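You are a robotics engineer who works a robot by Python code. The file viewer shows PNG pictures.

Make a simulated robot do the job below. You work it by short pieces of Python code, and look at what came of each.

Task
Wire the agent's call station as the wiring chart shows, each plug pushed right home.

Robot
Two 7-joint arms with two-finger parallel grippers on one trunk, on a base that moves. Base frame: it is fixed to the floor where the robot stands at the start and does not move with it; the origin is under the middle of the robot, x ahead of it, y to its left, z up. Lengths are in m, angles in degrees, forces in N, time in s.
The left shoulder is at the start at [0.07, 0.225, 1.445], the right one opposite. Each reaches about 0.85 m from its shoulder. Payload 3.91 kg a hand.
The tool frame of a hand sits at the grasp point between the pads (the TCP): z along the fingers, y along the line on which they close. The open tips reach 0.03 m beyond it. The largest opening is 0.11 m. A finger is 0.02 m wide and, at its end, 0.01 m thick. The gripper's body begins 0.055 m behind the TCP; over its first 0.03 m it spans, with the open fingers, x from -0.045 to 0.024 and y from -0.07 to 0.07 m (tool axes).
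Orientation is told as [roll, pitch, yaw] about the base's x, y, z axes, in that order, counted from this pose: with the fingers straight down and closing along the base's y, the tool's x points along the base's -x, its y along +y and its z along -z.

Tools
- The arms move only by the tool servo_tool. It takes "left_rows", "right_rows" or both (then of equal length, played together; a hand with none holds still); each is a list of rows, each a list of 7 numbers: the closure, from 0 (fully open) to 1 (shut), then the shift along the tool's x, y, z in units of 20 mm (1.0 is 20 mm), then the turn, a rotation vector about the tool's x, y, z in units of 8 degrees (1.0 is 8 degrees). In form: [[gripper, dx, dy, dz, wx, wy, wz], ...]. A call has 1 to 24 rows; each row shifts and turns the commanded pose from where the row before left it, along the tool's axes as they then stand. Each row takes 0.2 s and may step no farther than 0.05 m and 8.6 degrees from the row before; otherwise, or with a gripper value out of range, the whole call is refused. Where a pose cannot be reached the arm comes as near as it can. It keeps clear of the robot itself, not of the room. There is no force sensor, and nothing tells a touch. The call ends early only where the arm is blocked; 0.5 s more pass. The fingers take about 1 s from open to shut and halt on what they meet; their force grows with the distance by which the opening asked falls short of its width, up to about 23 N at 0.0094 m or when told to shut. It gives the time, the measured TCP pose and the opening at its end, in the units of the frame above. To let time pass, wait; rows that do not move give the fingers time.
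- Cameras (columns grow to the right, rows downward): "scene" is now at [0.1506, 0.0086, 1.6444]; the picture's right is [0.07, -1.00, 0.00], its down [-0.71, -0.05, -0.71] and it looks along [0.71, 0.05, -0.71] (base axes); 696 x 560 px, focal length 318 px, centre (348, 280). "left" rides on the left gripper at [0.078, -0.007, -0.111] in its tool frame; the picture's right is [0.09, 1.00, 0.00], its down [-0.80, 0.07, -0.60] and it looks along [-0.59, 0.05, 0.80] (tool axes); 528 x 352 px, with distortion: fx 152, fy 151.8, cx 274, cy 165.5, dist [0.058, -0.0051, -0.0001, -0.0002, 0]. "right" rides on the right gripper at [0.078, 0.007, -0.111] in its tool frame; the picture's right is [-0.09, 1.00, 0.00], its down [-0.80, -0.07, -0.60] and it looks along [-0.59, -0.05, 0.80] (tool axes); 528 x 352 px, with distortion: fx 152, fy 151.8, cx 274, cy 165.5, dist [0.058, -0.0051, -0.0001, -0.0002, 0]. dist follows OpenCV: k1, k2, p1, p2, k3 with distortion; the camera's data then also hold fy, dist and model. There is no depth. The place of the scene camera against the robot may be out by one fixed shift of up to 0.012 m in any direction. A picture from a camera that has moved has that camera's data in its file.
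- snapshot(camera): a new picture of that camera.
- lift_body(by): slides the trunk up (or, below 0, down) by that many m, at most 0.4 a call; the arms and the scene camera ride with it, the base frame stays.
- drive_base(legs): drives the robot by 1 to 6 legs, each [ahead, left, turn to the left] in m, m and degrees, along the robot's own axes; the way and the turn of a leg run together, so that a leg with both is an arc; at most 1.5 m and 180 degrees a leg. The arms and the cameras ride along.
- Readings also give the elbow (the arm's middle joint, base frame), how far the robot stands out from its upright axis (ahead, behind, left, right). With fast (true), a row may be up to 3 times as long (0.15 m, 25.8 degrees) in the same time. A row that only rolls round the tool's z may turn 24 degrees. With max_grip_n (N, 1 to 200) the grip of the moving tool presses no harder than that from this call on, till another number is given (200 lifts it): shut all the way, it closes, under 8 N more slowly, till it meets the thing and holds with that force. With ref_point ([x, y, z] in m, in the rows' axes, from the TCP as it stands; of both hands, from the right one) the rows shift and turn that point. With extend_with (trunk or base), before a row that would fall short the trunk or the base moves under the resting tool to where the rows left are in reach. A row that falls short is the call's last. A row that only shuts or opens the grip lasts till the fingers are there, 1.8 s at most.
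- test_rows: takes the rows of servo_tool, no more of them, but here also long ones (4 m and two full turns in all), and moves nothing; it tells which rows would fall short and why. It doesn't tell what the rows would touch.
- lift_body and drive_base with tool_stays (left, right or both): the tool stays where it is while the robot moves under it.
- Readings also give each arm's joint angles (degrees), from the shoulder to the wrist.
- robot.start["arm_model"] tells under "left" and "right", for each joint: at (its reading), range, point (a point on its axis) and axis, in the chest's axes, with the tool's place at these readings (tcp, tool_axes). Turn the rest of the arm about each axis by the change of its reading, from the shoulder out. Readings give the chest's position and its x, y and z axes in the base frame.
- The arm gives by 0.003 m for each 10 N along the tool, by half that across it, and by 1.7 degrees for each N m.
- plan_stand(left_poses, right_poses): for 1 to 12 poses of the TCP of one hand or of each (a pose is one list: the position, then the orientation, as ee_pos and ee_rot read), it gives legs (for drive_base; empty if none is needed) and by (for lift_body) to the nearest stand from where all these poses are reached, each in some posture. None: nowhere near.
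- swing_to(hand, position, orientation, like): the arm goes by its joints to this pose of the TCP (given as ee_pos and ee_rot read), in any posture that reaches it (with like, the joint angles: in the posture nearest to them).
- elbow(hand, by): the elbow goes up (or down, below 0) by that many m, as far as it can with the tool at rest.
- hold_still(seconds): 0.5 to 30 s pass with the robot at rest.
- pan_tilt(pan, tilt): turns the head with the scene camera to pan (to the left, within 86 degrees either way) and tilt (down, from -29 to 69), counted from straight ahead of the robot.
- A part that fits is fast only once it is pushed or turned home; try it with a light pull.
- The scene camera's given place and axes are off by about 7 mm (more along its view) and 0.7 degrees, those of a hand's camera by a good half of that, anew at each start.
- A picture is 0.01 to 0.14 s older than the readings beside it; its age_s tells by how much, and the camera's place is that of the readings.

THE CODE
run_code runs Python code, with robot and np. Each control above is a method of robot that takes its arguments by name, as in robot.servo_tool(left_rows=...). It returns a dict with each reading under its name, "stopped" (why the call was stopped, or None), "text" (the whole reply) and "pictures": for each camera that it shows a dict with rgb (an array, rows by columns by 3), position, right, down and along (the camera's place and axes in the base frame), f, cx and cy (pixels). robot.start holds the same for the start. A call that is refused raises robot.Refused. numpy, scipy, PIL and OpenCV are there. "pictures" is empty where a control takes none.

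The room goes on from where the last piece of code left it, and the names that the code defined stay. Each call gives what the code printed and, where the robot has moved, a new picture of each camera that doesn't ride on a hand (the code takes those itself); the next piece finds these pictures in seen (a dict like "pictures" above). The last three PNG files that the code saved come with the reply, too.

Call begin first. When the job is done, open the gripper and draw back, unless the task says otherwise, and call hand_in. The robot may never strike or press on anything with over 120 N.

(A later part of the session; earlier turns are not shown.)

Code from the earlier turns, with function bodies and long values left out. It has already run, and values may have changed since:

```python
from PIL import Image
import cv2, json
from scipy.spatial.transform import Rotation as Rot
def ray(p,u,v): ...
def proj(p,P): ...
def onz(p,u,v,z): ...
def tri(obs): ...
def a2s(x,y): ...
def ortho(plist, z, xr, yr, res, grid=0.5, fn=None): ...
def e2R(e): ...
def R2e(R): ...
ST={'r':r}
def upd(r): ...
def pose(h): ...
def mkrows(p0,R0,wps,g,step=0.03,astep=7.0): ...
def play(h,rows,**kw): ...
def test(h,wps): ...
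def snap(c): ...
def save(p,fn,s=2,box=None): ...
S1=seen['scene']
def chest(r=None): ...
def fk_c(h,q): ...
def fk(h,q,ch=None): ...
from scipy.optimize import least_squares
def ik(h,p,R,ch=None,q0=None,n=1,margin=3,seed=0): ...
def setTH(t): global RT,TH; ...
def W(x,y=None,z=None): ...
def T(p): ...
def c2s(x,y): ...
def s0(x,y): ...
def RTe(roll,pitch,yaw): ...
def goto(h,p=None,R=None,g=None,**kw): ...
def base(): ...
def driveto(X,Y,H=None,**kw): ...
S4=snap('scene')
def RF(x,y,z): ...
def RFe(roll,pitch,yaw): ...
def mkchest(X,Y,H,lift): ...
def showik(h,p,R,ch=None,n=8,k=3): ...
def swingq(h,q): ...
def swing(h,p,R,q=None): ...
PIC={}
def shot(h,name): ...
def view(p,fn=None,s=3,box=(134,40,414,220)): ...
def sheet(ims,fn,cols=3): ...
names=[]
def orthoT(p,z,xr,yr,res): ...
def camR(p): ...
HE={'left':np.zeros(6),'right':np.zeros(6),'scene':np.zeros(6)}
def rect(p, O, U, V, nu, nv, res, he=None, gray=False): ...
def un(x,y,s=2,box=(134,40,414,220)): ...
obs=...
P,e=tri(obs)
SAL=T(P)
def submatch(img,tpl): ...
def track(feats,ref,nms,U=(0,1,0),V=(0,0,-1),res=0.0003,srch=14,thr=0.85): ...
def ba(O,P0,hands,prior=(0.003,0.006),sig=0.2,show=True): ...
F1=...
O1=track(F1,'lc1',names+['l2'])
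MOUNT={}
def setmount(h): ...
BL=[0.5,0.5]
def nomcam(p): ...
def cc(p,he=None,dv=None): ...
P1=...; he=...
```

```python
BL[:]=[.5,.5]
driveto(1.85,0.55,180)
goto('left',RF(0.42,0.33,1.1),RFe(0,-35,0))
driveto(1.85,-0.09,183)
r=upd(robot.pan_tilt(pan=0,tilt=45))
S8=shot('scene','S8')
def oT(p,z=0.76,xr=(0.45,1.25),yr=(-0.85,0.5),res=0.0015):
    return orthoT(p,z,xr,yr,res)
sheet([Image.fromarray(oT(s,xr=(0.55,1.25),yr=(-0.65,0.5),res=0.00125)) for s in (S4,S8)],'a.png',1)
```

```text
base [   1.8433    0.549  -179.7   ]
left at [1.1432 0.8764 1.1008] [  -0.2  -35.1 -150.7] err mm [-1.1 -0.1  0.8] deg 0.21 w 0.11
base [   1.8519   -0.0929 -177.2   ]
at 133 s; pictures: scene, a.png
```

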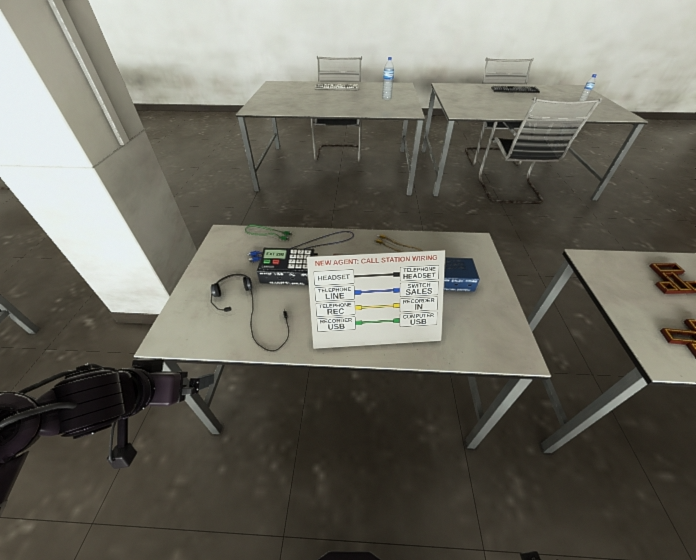

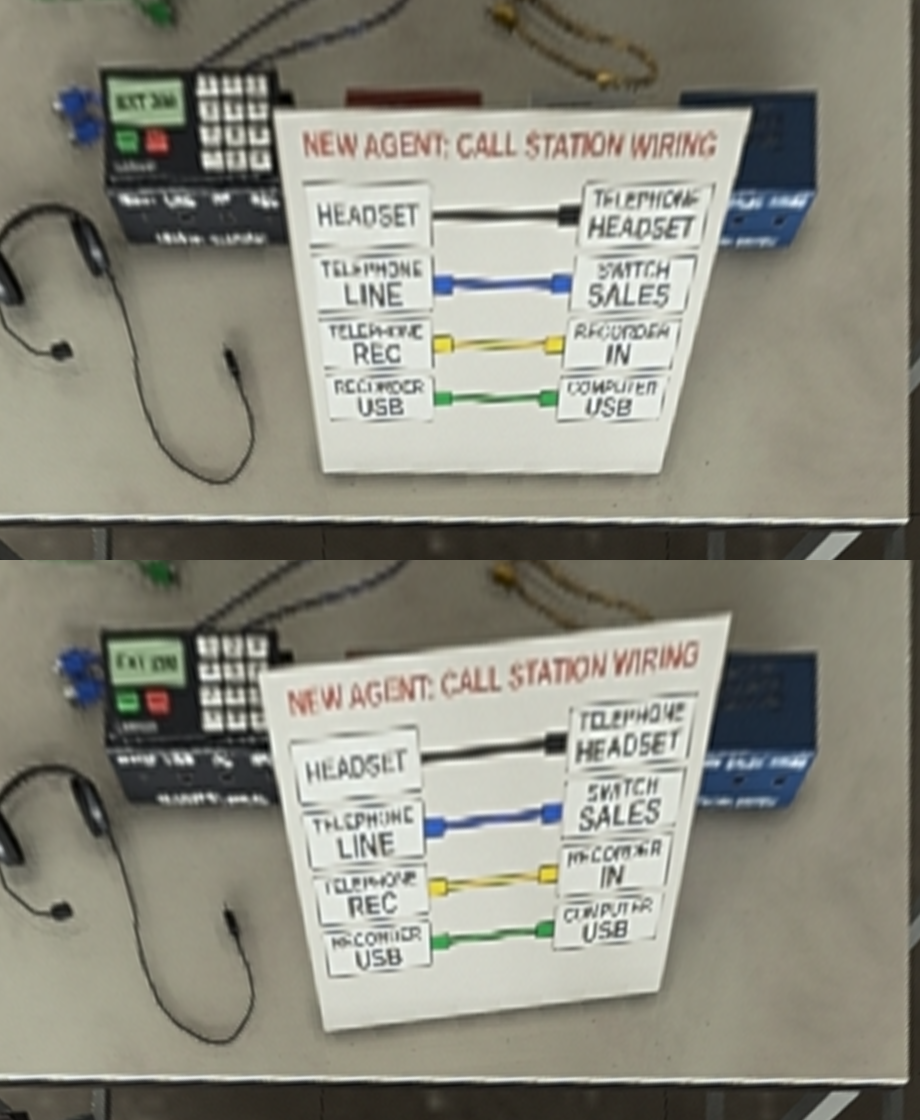

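```python
def b2s(x,y):return 170+x/4,170+y/4
for u,v in [((815,38),(570,343)),((296,36),(1136,361)),((742,161),(571,708)),((335,160),(1095,730))]:
    P,e=tri([(S1,*c2s(*u)),(S4,*b2s(*v))]);print(T(P),e)
CH={'yaw':6.8,'o':np.array([1.142,-0.258,0.0])}
def chartpts():
    pts=[]
    for s in np.linspace(0,1,30):
        for y in np.linspace(0,0.42,43): pts.append([-0.135*s,y,0.76+0.26*s])
    for y in (0.08,0.34):
        for s in np.linspace(0,1,20): pts.append([-0.18+0.075*s,y,0.76+0.2*s])
    for y in np.linspace(0,0.42,43): pts.append([-0.19,y,0.763])
    return np.array(pts)@Rot.from_euler('z',CH['yaw'],degrees=True).as_matrix().T+CH['o']
def segd(P,a,b):
    t=np.clip((P-a)@(b-a)/max(1e-9,(b-a)@(b-a)),0,1);return np.linalg.norm(P-a-t[:,None]*(b-a),axis=1).min()
def clear(h,q,ch=None):
    p,R,pts=fk(h,q,ch);pts=pts@RT;p=T(p);R=RT.T@R;C=chartpts();t=lambda v:p+R@np.array(v)
    d=dict(up=segd(C,pts[1],pts[3])-.06,fore=segd(C,pts[3],pts[4])-.05,wr=segd(C,pts[4],pts[5])-.055,hand=segd(C,pts[5],t([0,0,-.12]))-.045,
      body=segd(C,t([-.01,-.06,-.09]),t([-.01,.06,-.09]))-.04,cam=segd(C,t([0.03,0,-.15]),t([.085,0,-.12]))-.022,fing=segd(C,t([0,0,-.05]),t([0,0,.03]))-.015)
    k=min(d,key=d.get);return k,round(d[k],3)
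def pre(h,p,R):
    q=ST['r'][h+'_joint angles'];p0,R0=pose(h);rv=Rot.from_matrix(R0.T@R).as_rotvec();worst=('',9)
    for s in np.linspace(0,1,7)[1:]:
        e,m,q=ik(h,p0+(p-p0)*s,R0@Rot.from_rotvec(rv*s).as_matrix(),q0=q)[0];c=clear(h,q)
        if c[1]<worst[1]:worst=c
    return worst,round(e,4),np.round(q)
driveto(1.85,-0.30,180)
driveto(1.50,-0.30,180)
r=upd(robot.lift_body(by=-0.12))
print(T(pose('left')[0]),clear('left',r['left_joint angles']))
print(pre('left',W(0.93,-0.45,0.90),RTe(0,-25,180)))
```

```text
[ 0.9896 -0.2547  1.0224] [array([-3.3,  0.7]), array([-3.3, -1.1])]
[0.9977 0.1603 1.0235] [array([-3.8, -1.3]), array([-4.5,  0.7])]
[ 1.1409 -0.2568  0.7623] [array([-3.1,  0.3]), array([-3.7, -0.9])]
[1.1442 0.1618 0.7639] [array([-3.1, -0.8]), array([-4.2,  0.1])]
base [  1.8495  -0.3015 179.7   ]
base [  1.4958  -0.301  179.9   ]
[ 1.0696 -0.6313  0.9819] ('body', np.float64(0.276))
(('body', np.float64(0.091)), np.float64(0.0), array([ 20.,  19., -24.,  87., -46., -68.,  71.]))
at 140 s; pictures: scene
```

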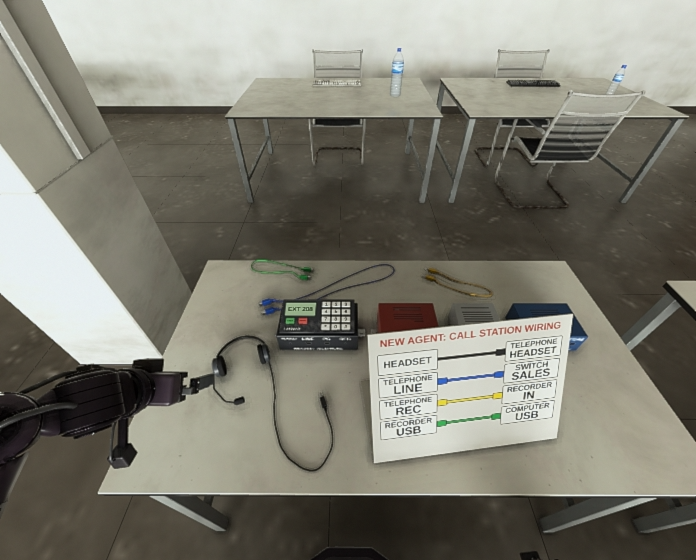

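```python
def chartpts():
    pts=[]
    for s in np.linspace(0,1,30):
        for y in np.linspace(0,0.42,43): pts.append([-0.15*s,y,0.76+0.264*s])
    for y in (0.08,0.34):
        for s in np.linspace(0,1,20): pts.append([-0.18+0.065*s,y,0.76+0.2*s])
    for y in np.linspace(0,0.42,43): pts.append([-0.19,y,0.763])
    return np.array(pts)@Rot.from_euler('z',CH['yaw'],degrees=True).as_matrix().T+CH['o']
def mv(h,p,e,minc=0.02,name=None,**kw):
    P=W(p);R=RTe(*e) if np.ndim(e)==1 else e
    w,err,q=pre(h,P,R)
    if w[1]<minc or err>0.004: raise Exception(f'no go {w} {err} {q}')
    goto(h,P,R,quiet=True,**kw)
    if name: upd(robot.hold_still(seconds=0.5));shot(h,name)
    pp,RR=pose(h)
    print(name or '',T(pp),np.round(R2e(RT.T@RR),1),'w',ST['r'][h+'_gripper_width'],np.round(ST['r'][h+'_joint angles']),clear(h,ST['r'][h+'_joint angles']))
mv('left',(0.93,-0.45,0.91),(0,-25,180),name='p0')
mv('left',(0.91,-0.42,0.86),(0,-30,180),name='p1')
mv('left',(0.905,-0.42,0.835),(0,-35,180),name='p2')
sheet([view(PIC[n],s=4,box=(134,10,414,200)) for n in ['p1','p2']],'a.png',1)
```

```text
['left_joint angles: [18.5, 17.4, -21.7, 89.3, -45.3, -71.0, 68.0]', 'right_joint angles: [-25.0, 15.8, -1.1, 59.7, -0.1, -29.4, 1.6]', "left joints allow a turn about the tool's z of: [330.0, -190.0]"]
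p0 [ 0.9292 -0.4487  0.9055] [  0.  -25.  179.9] w 0.11 [ 18.  17. -22.  89. -45. -71.  68.] ('body', np.float64(0.079))
    ['left_joint angles: [24.0, 21.4, -40.0, 81.6, -25.3, -60.8, 65.5]', 'right_joint angles: [-25.0, 15.8, -1.1, 59.7, -0.1, -29.4, 1.6]', "left joints allow a turn about the tool's z of: [330.0, -140.0]"]
p1 [ 0.9103 -0.4186  0.863 ] [   0.3  -29.9 -180. ] w 0.11 [ 24.  21. -40.  82. -25. -61.  66.] ('body', np.float64(0.073))
p2 [ 0.9054 -0.4212  0.8344] [  -0.3  -34.9 -179.9] w 0.11 [ 25.  24. -49.  78. -12. -53.  63.] ('body', np.float64(0.085))
at 146 s; pictures: scene, a.png
```

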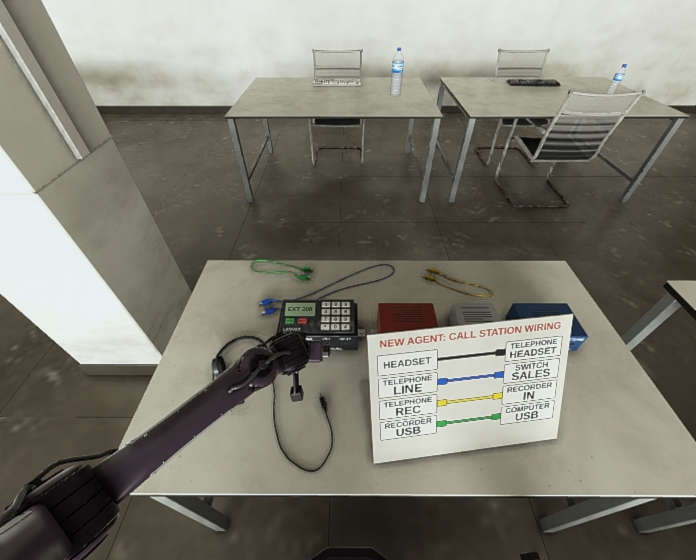

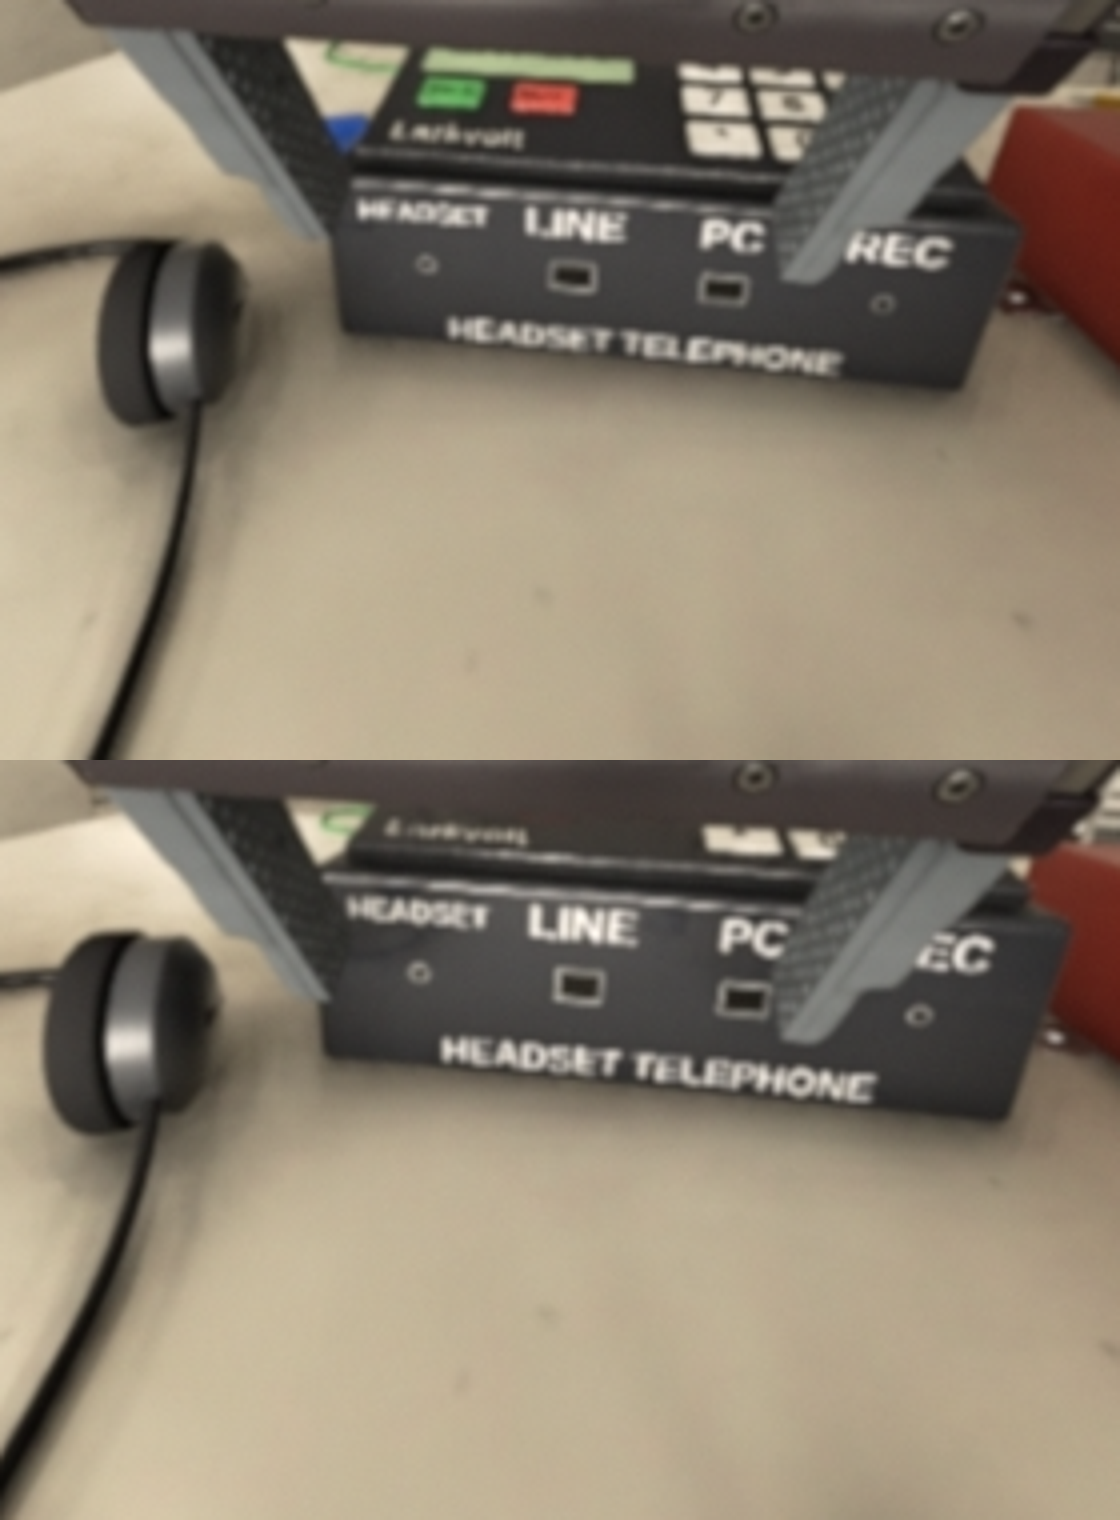

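```python
mv('left',(0.905,-0.44,0.825),(0,-20,180),name='p3')
mv('left',(0.895,-0.44,0.82),(0,-5,180),name='p4')
mv('left',(0.92,-0.43,0.84),(0,-20,150),name='p5')
mv('left',(0.92,-0.43,0.86),(12,-15,160),name='p6')
mv('left',(0.92,-0.43,0.86),(0,-10,205),name='p7')
mv('left',(0.92,-0.43,0.88),(0,0,225),name='p8')
mv('left',(0.91,-0.41,0.85),(0,-20,185),name='p9')
sheet([view(PIC[f'p{i}'],s=2) for i in range(1,10)],'a.png')
```

```text
p3 [ 0.9034 -0.4404  0.8248] [   0.  -20. -180.] w 0.11 [ 28.  16. -34.  68. -37. -60.  66.] ('wr', np.float64(0.111))
p4 [ 0.8943 -0.4404  0.8211] [   0.    -5.1 -179.8] w 0.11 [ 38.   6. -22.  45. -49. -67.  63.] ('wr', np.float64(0.126))
p5 [ 0.9199 -0.4297  0.8401] [  0.1 -19.6 149.8] w 0.11 [ 28.  19. -30.  70. -54. -51.  49.] ('body', np.float64(0.092))
p6 [ 0.9207 -0.4313  0.8597] [ 11.8 -15.2 160.1] w 0.11 [ 29.  16. -34.  73. -48. -71.  58.] ('body', np.float64(0.074))
p7 [ 0.9204 -0.4304  0.8599] [   0.1  -10.1 -155.3] w 0.11 [ 25.   4. -17.  69. -36. -83.  76.] ('wr', np.float64(0.091))
p8 [ 0.9185 -0.4297  0.8805] [  -0.3    0.1 -134.8] w 0.11 [ 27.  -4.  -4.  66. -30. -94.  81.] ('cam', np.float64(0.073))
p9 [ 0.9121 -0.4094  0.8489] [   0.2  -19.9 -175.2] w 0.11 [ 27.  13. -32.  72. -36. -68.  70.] ('wr', np.float64(0.073))
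at 159 s; pictures: scene, a.png
```

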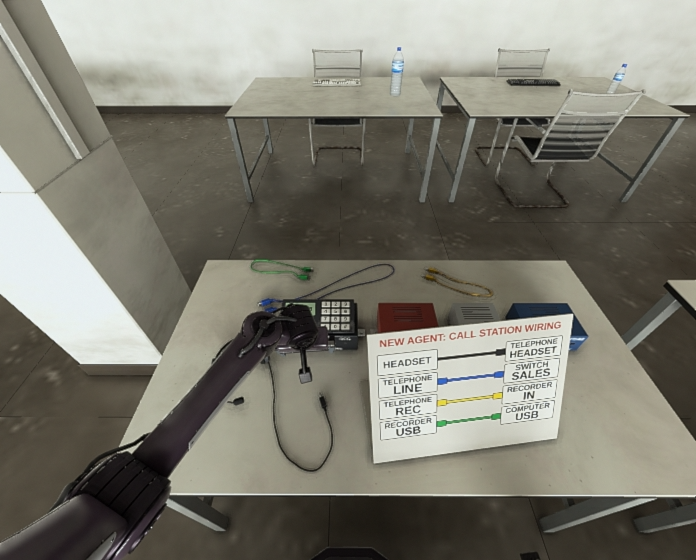

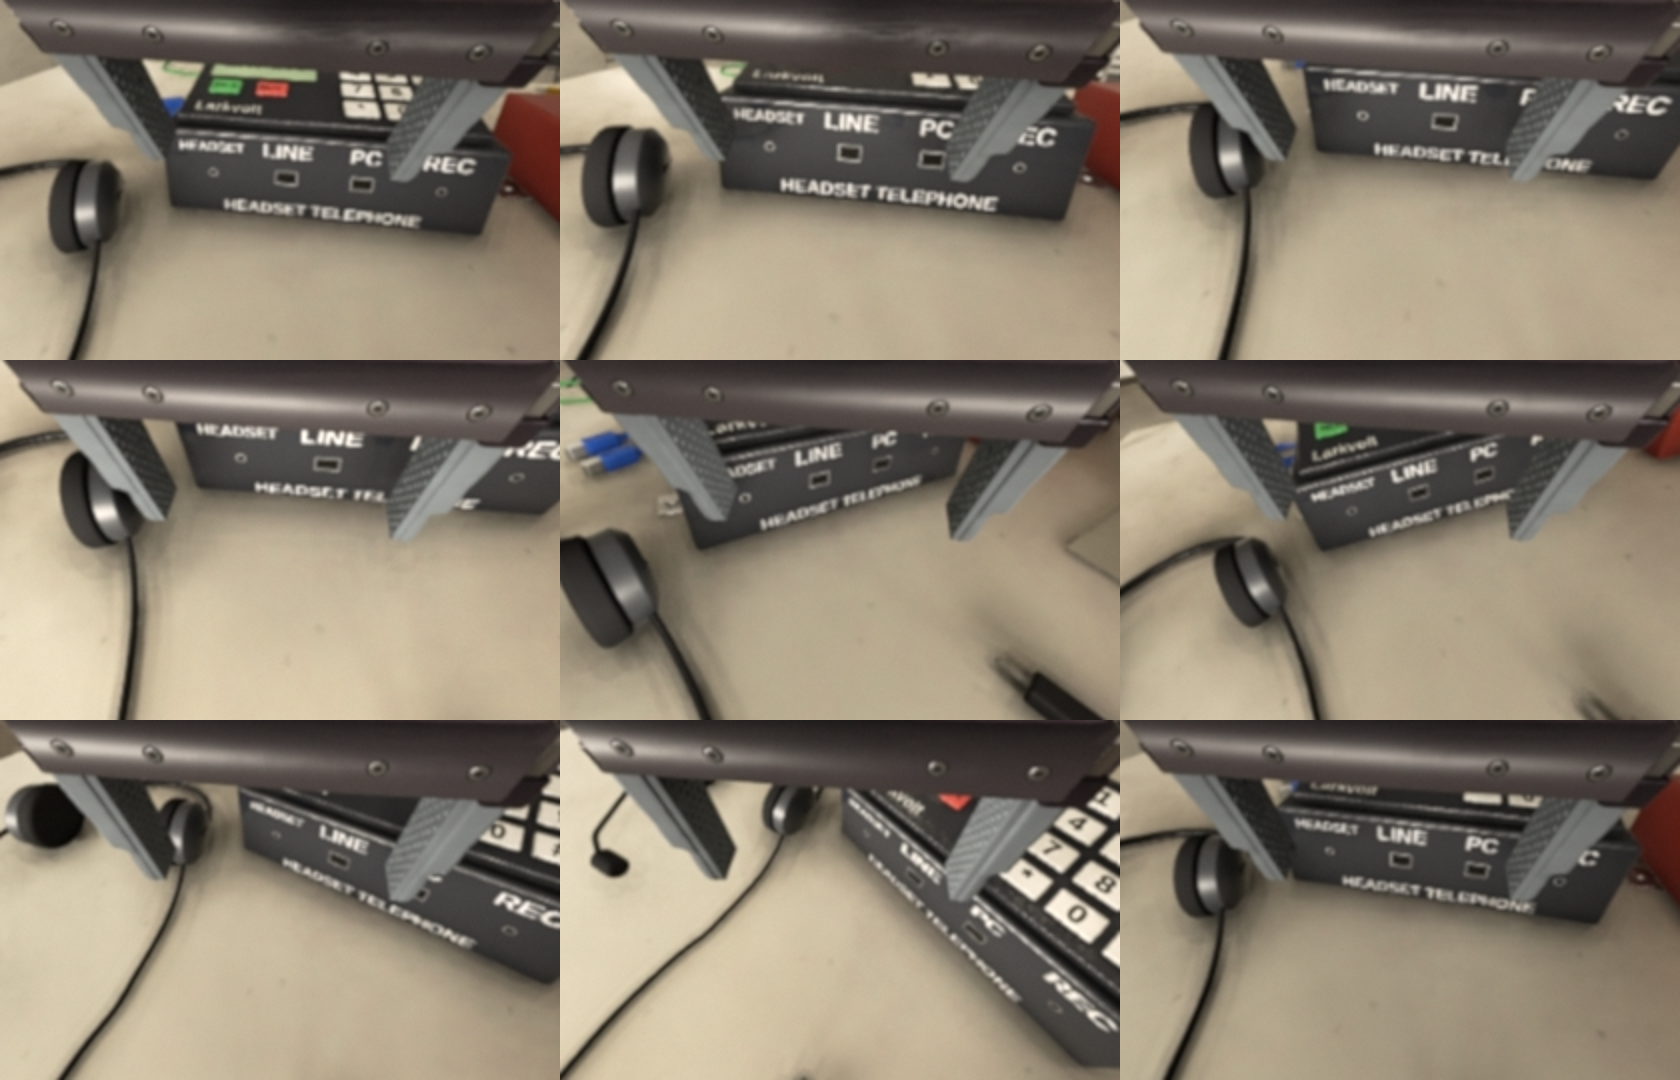

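```python
setmount('left')
def ba2(O,P0,hands,planes=(),extra=None,prior=(0.003,0.006),sig=0.15,show=True,pv=(0.00045,0.0012),store=True):
    nh=len(hands);vs=list(dict.fromkeys(o[1] for o in O));P0=np.array(P0,float);nP=len(P0)
    idx={n:[i for i,o in enumerate(O) if o[1]==n] for n in vs};K={n:[O[i][0] for i in idx[n]] for n in vs};UV={n:np.array([O[i][2] for i in idx[n]]) for n in vs}
    NC={n:nomcam(PIC[n]) for n in vs}
    def unpack(x):
        he=dict(HE);he.update({h:x[6*i:6*i+6] for i,h in enumerate(hands)})
        return he,x[6*nh:6*nh+3*nP].reshape(-1,3),x[6*nh+3*nP:].reshape(-1,6)
    def f(x):
        he,P,dv=unpack(x);r=[]
        for j,n in enumerate(vs):
            p=PIC[n];hh=he[p['hand']]+dv[j];t,R=NC[n];q={k:p[k] for k in ('f','cx','cy','fy','dist') if k in p}
            q['position']=t+R@hh[:3];q['right'],q['down'],q['along']=(R@cv2.Rodrigues(hh[3:])[0]).T
            e=((proj(q,P[K[n]]@RT.T)-UV[n])/sig).ravel()
            r.append(np.sign(e)*np.sqrt(2*4*(np.sqrt(1+e*e/4)-1)))
        for h in hands: r+=[he[h][:3]/prior[0],he[h][3:]/prior[1]]
        r+=[(dv[:,:3]/pv[0]).ravel(),(dv[:,3:]/pv[1]).ravel(),((P-P0)/0.05).ravel()]
        for pl in planes:
            Q=P[pl];A=np.c_[np.ones(len(pl)),P0[pl,1]];r.append((Q[:,0]-A@np.linalg.lstsq(A,Q[:,0],rcond=None)[0])/0.0002)
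        if extra: r.append(extra(he,P))
        return np.concatenate(r)
    x0=np.r_[np.concatenate([HE[h] for h in hands]) if hands else [],P0.ravel(),np.zeros(6*len(vs))]
    s=least_squares(f,x0,x_scale=0.001,max_nfev=25);he,P,dv=unpack(s.x)
    sd=np.sqrt(np.diag(np.linalg.inv(s.jac.T@s.jac)))
    if show:
        print('rms px',s.fun[:2*len(O)].std()*sig,'n',len(O),{n:len(idx[n]) for n in vs})
        print('dv rms',dv.std(0)*1000)
        for i,h in enumerate(hands):print(h,he[h]*1000,'sd',sd[6*i:6*i+6]*1000)
        print('P sd',sd[6*nh:6*nh+3]*1000)
    if store:
        for j,n in enumerate(vs):PIC[n]['dv']=dv[j]
        for h in hands:HE[h]=he[h]
    return P
pn=[f'p{i}' for i in range(10)]
obs=[(cc(PIC[f'p{i+1}']),*un(x-560*(i%3),y-360*(i//3))) for i,(x,y) in enumerate([(286,178),(849,152),(1444,121),(327,464),(819,479),(1419,492),(339,860),(914,877),(1401,859)])]
P,e=tri(obs);LINE=T(P);print(LINE,e)
F2=[(LINE+[0,dy,dz],su,sv) for dy,dz,su,sv in [(0,0,.024,.018),(-.051,0,.014,.014),(.051,0,.022,.018),(.102,0,.014,.014),(0,.02,.04,.016),(-.051,.02,.046,.012),(-.02,-.026,.056,.012),(.04,-.026,.05,.012),(.051,.02,.026,.016),(.102,.02,.034,.016)]]
O2=track(F2,['p2','p2','p1','p2','p2','p2','p2','p2','p1','p1'],pn,thr=0.8)
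OA=O1+[(k+len(F1),n,uv,s) for k,n,uv,s in O2]
PA=ba2(OA,[f[0] for f in F1+F2],['left'],planes=[list(range(8)),list(range(8,18))])
print(PA)
sheet([Image.fromarray(rect(PIC[n],PA[8]+[0,.0255,0],[0,1,0],[0,0,-1],800,260,0.0003)) for n in pn],'a.png',2)
```

```text
[ 0.8599 -0.4148  0.7922] [array([-0.3,  0.3]), array([-0.7, -0.4]), array([0.1, 0.1]), array([ 0.2, -0.4]), array([-0.3, -0.3]), array([-0.2, -0.1]), array([0.2, 0.7]), array([0.4, 0.8]), array([-0.2, -0.2])]
rms px 0.0677420184958663 n 147 {'lc0': 7, 'lc1': 8, 'lc2': 8, 'lc3': 5, 'lc4': 6, 'lc5': 7, 'lc6': 5, 'lc7': 7, 'lc8': 4, 'l2': 7, 'p0': 10, 'p1': 10, 'p2': 9, 'p3': 7, 'p4': 6, 'p5': 8, 'p6': 8, 'p7': 8, 'p9': 8, 'p8': 9}
dv rms [0.2229 0.2941 0.2244 0.4364 0.3347 0.2422]
left [-1.2841  0.0591  3.3212 -4.8613  4.3638 -2.857 ] sd [0.7496 0.7057 0.7742 2.1594 2.5734 2.8843]
P sd [0.6262 0.5646 0.7148]
[[ 0.8597  0.2508  0.7932]
 [ 0.8593  0.2007  0.7928]
 [ 0.8596  0.3007  0.7933]
 [ 0.8595  0.2508  0.8135]
 [ 0.8595  0.2264  0.7675]
 [ 0.8596  0.2841  0.7681]
 [ 0.8595  0.2114  0.8133]
 [ 0.8596  0.29    0.8136]
 [ 0.8611 -0.4142  0.7947]
 [ 0.861  -0.4637  0.7946]
 [ 0.861  -0.3651  0.7955]
 [ 0.8611 -0.3155  0.7951]
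 [ 0.861  -0.4142  0.814 ]
 [ 0.861  -0.464   0.8139]
 [ 0.861  -0.4336  0.7695]
 [ 0.8609 -0.3754  0.7698]
 [ 0.861  -0.3651  0.8145]
 [ 0.8609 -0.3157  0.8147]]
at 159 s; pictures: a.png
```

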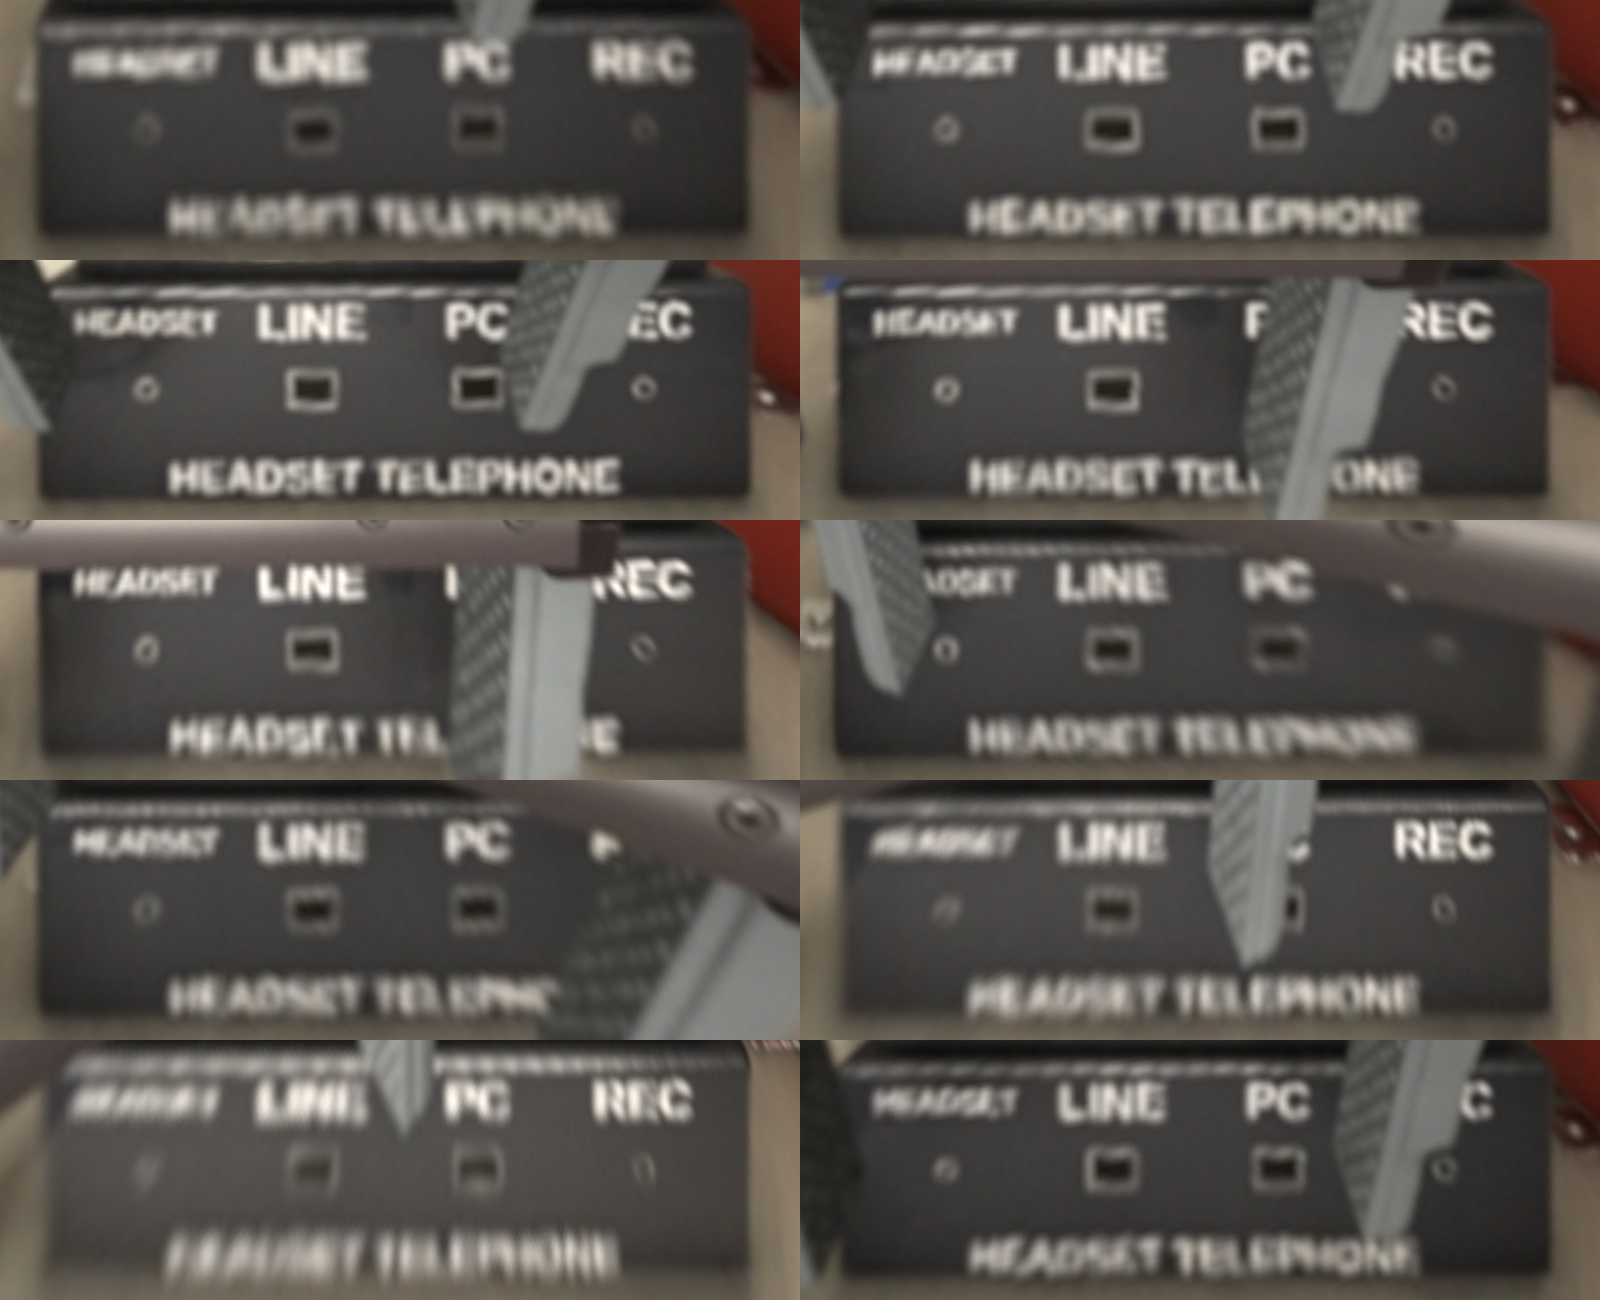

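```python
mv('left',(0.98,-0.42,0.86),(0,-10,170),name='h0')
mv('left',(1.01,-0.40,0.83),(0,-10,180),name='h1')
mv('left',(1.01,-0.40,0.82),(10,-15,150),name='h2')
mv('left',(1.01,-0.385,0.815),(0,0,180),name='h3')
def mark(p,pts,box=(134,40,414,220),s=4,col=(255,0,0),im=None):
    im=np.array(view(p,s=s,box=box)) if im is None else np.array(im)
    for P in pts:
        u,v=proj(cc(p),W(P));x=(box[2]-u-.5)*s-.5;y=(box[3]-v-.5)*s-.5
        cv2.circle(im,(int(round(x*8)),int(round(y*8))),16,col,-1,cv2.LINE_AA,3)
    return Image.fromarray(im)
def toolpose(p):
    t,R=nomcam(p);dv=p.get('dv',np.zeros(6));t=t+R@dv[:3];R=R@Rot.from_rotvec(dv[3:]).as_matrix()
    mt,mR=MOUNT[p['hand']];Rt=R@mR.T;return T(t-Rt@mt),RT.T@Rt
def fing(p):
    t,R=toolpose(p);w=p['w']/2
    return [t+R@[x,y,.03] for x in(-.01,.01) for y in (-w-.01,-w,w,w+.01)]
sheet([mark(PIC[f'h{i}'],fing(PIC[f'h{i}']),s=3) for i in range(4)],'a.png',2)
```

```text
h0 [ 0.9806 -0.418   0.8599] [  0.3 -10.  170.3] w 0.11 [ 18.   6. -14.  80. -66. -80.  68.] ('body', np.float64(0.052))
h1 [ 1.0105 -0.4003  0.8303] [ -0.2 -10.2 179.7] w 0.11 [ 13.  10. -22.  83. -53. -77.  74.] ('body', np.float64(0.035))
h2 [ 1.0081 -0.402   0.8207] [  9.8 -14.9 150.2] w 0.11 [ 20.  23. -43.  86. -46. -66.  60.] ('body', np.float64(0.034))
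h3 [ 1.0112 -0.3853  0.8139] [   0.3    0.  -180. ] w 0.11 [ 18.   0. -15.  70. -60. -84.  74.] ('body', np.float64(0.031))
at 166 s; pictures: scene, a.png
```

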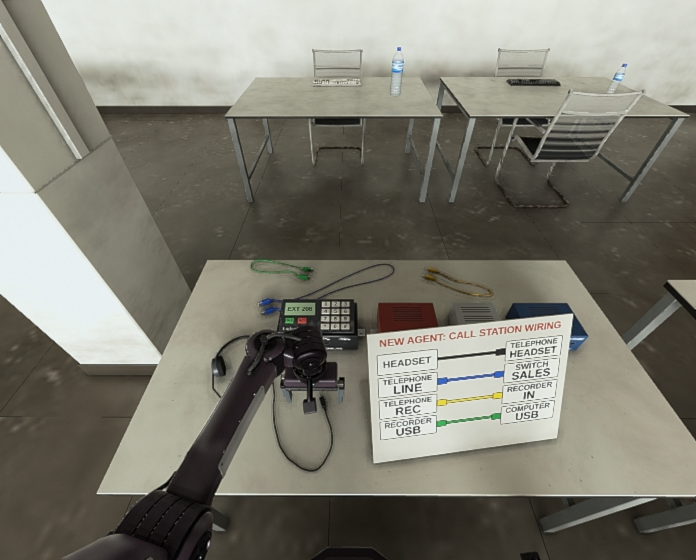

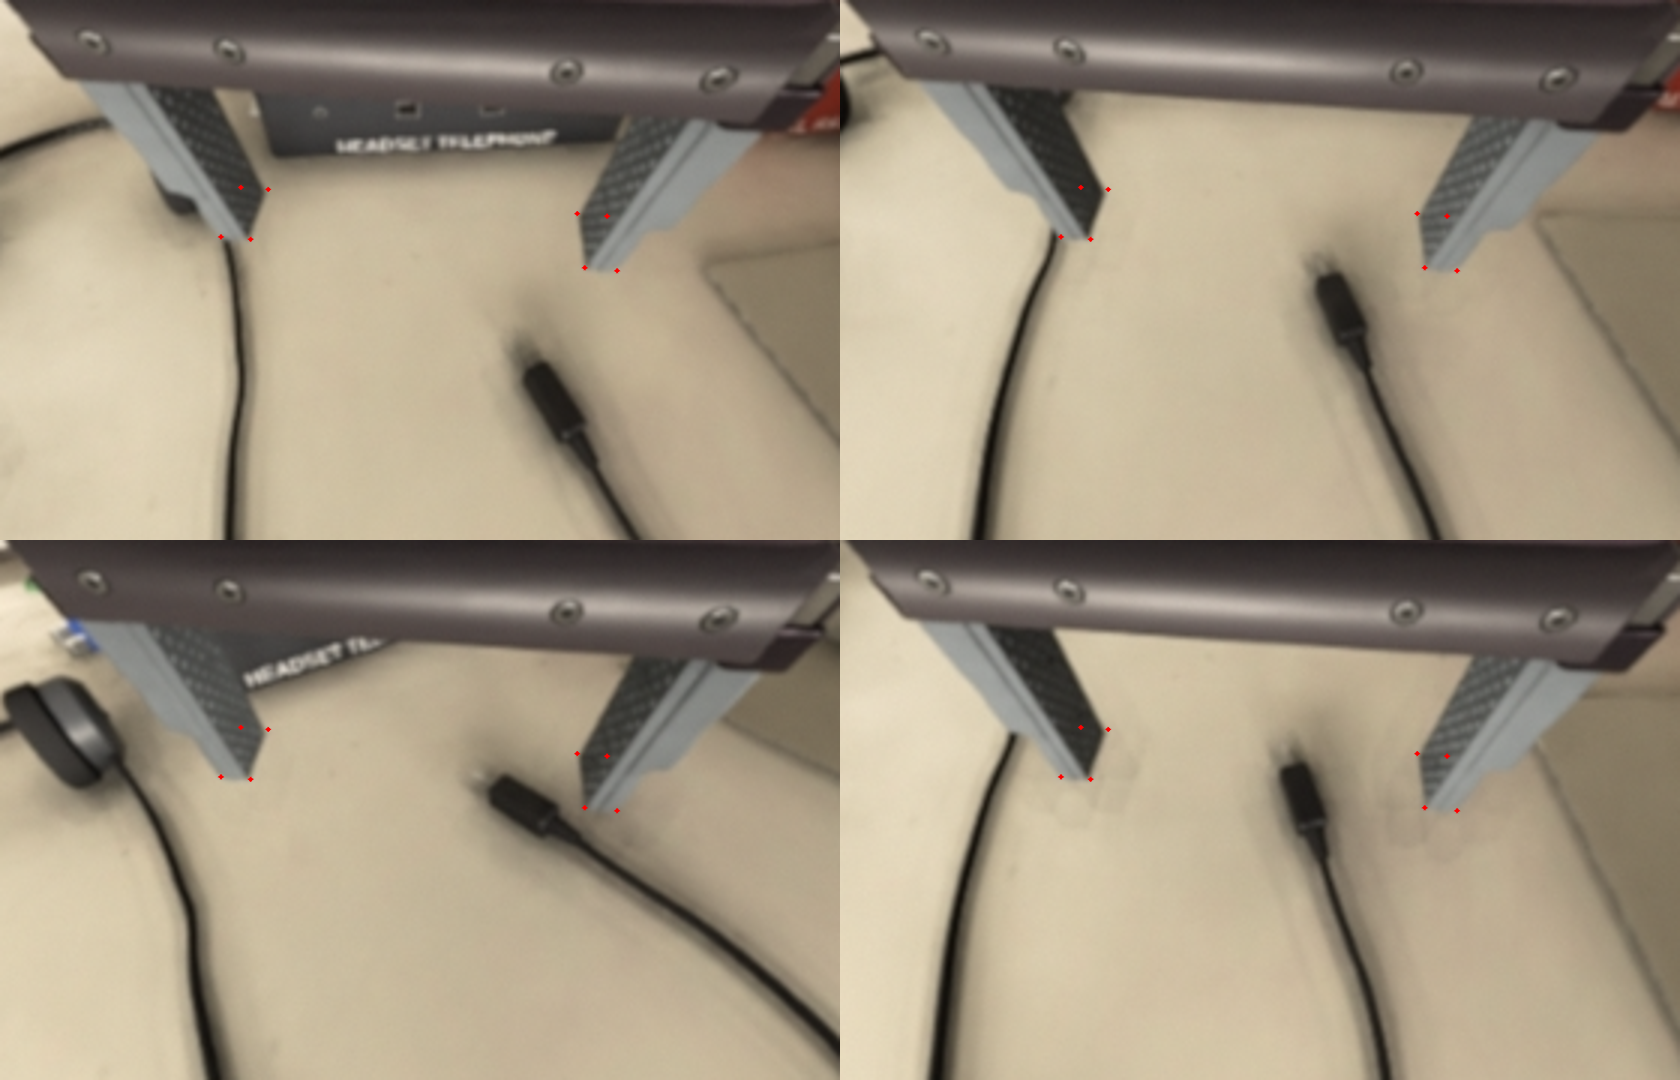

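```python
hn=['p5','h0','h1','h2','h3']
obs=[(cc(PIC['h0']),*un(553,400,3)),(cc(PIC['h1']),*un(1340-840,307,3)),(cc(PIC['h2']),*un(522,803-540,3)),(cc(PIC['h3']),*un(1302-840,797-540,3))]
P,e=tri(obs);HP=T(P);print(HP,e)
def gridim(im,res,step=0.005):
    im=np.ascontiguousarray(im).copy();h,w=im.shape[:2];ov=im.copy()
    for k in range(-60,61):
        x=int(round((w-1)/2+k*step/res));y=int(round((h-1)/2+k*step/res));c=(255,0,0) if k==0 else (0,255,255)
        cv2.line(ov,(x,0),(x,h),c,1);cv2.line(ov,(0,y),(w,y),c,1)
    return Image.fromarray(cv2.addWeighted(im,.75,ov,.25,0))
def top(n,C,yaw=180,nu=320,nv=500,res=0.00015,grid=True):
    f=np.array([np.cos(np.radians(yaw)),np.sin(np.radians(yaw)),0]);U=np.array([f[1],-f[0],0])
    im=rect(PIC[n],C,U,-f,nu,nv,res)
    return gridim(im,res) if grid else Image.fromarray(im)
sheet([top(n,HP,196) for n in hn]+[top(n,HP,196,grid=False) for n in hn],'a.png',5)
```

```text
[ 1.0114 -0.3676  0.7654] [array([ 0.3, -0.5]), array([0.1, 0.2]), array([-0.8, -0.4]), array([-0.1,  0.9])]
at 166 s; pictures: a.png
```

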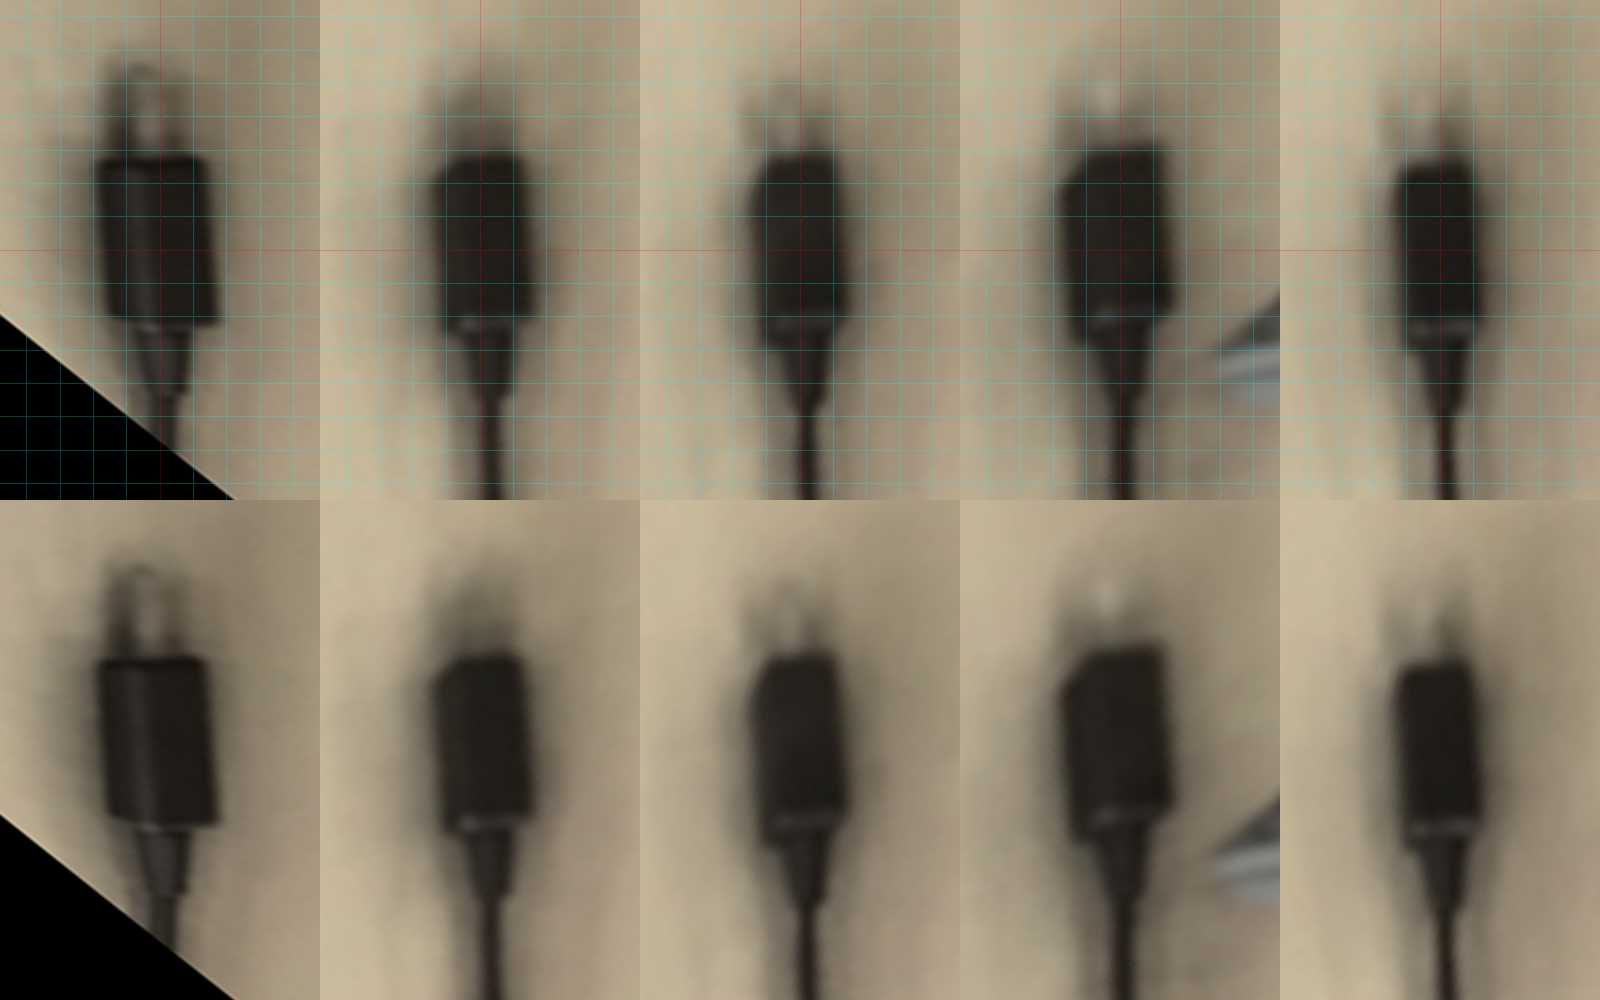

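```python
from scipy.ndimage import map_coordinates, gaussian_filter
from scipy.spatial import ConvexHull
def plugR(yaw,pitch=0,roll=0): return Rot.from_euler('ZYX',[yaw,pitch,roll],degrees=True).as_matrix()
def boxv(F,R,x0,x1,w,h): return np.array([F+R@[x,y,z] for x in (x0,x1) for y in(-w/2,w/2) for z in(-h/2,h/2)])
BE=[(0,1),(0,2),(1,3),(2,3),(4,5),(4,6),(5,7),(6,7),(0,4),(1,5),(2,6),(3,7)]
def wire(p,boxes,C=None,half=(30,30),s=12,cols=((0,255,0),(255,0,0),(0,255,255),(255,0,255)),gam=1.0,pts=()):
    c=cc(p);u,v=proj(c,W(np.mean(boxes[0],0) if C is None else C));u,v=int(u),int(v);box=(u-half[0],v-half[1],u+half[0],v+half[1])
    im=np.array(view(p,s=s,box=box));im=(255*(im/255.)**gam).astype(np.uint8);ov=im.copy()
    f=lambda B:(np.stack([(box[2]-proj(c,B@RT.T)[:,0]-.5)*s-.5,(box[3]-proj(c,B@RT.T)[:,1]-.5)*s-.5],1)*8).round().astype(int)
    for B,col in zip(boxes,cols):
        q=f(B)
        for a,b in BE: cv2.line(ov,tuple(map(int,q[a])),tuple(map(int,q[b])),col,1,cv2.LINE_AA,3)
    for P in pts:
        q=f(np.array([P]))[0];cv2.circle(ov,tuple(map(int,q)),20,(255,255,0),-1,cv2.LINE_AA,3)
    return Image.fromarray(cv2.addWeighted(im,.3,ov,.7,0))
def edgefit(nms,model,x0,sd,score,skip=None,it=5,rng=2.5):
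    x=np.array(x0,float);sd=np.array(sd,float)
    for k in range(it):
        M=[]
        for n in nms:
            c=cc(PIC[n]);S=score(PIC[n]['rgb'].astype(np.float32));q=proj(c,model(x)@RT.T);hv=ConvexHull(q).vertices
            for a,b in zip(hv,np.roll(hv,-1)):
                L=np.linalg.norm(q[b]-q[a])
                if L<3 or (skip and skip(a,b)): continue
                t=(q[b]-q[a])/L;nn=np.array([t[1],-t[0]])
                for s in np.arange(1.5,L-1.4,1.0):
                    m=q[a]+t*s;d=np.arange(-rng,rng+.01,.1);pp=m+d[:,None]*nn
                    g=-(map_coordinates(S,(pp+.5*nn)[:,::-1].T,order=3)-map_coordinates(S,(pp-.5*nn)[:,::-1].T,order=3));j=g.argmax()
                    if 0<j<len(d)-1: M.append((n,a,b,pp[j]))
        cs={n:cc(PIC[n]) for n in nms}
        def f(y):
            B=model(y)@RT.T;Q={n:proj(cs[n],B) for n in nms};r=[]
            for n,a,b,m in M:
                t=Q[n][b]-Q[n][a];t=t/np.linalg.norm(t);r.append(((m-Q[n][a])@[t[1],-t[0]])/0.3)
            return np.r_[r,(y-x0)/sd]
        s=least_squares(f,x,x_scale=sd,loss='soft_l1');x=s.x
    print('edges',len(M),'rms',s.fun[:len(M)].std()*.3)
    return x
dark=lambda im:-im.mean(2)
mod=lambda x:boxv(x[:3],plugR(x[3]),-x[4],0,x[5],x[6])
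xh=edgefit(hn,mod,[1.000,-0.372,0.767,200,.024,.011,.009],[.005,.005,.003,8,.003,.003,.003],dark,skip=lambda a,b:a<4 and b<4);print(xh)
pin=lambda x:boxv(x[:3],plugR(x[3]),0,.014,.0035,.0035)
sheet([wire(PIC[n],[mod(xh),pin(xh)],s=8,half=(32,32),gam=.7) for n in hn],'a.png',3)
```

```text
edges 279 rms 0.371793689274467
[  0.999   -0.372    0.7644 200.3865   0.0237   0.0111   0.0084]
at 166 s; pictures: a.png
```

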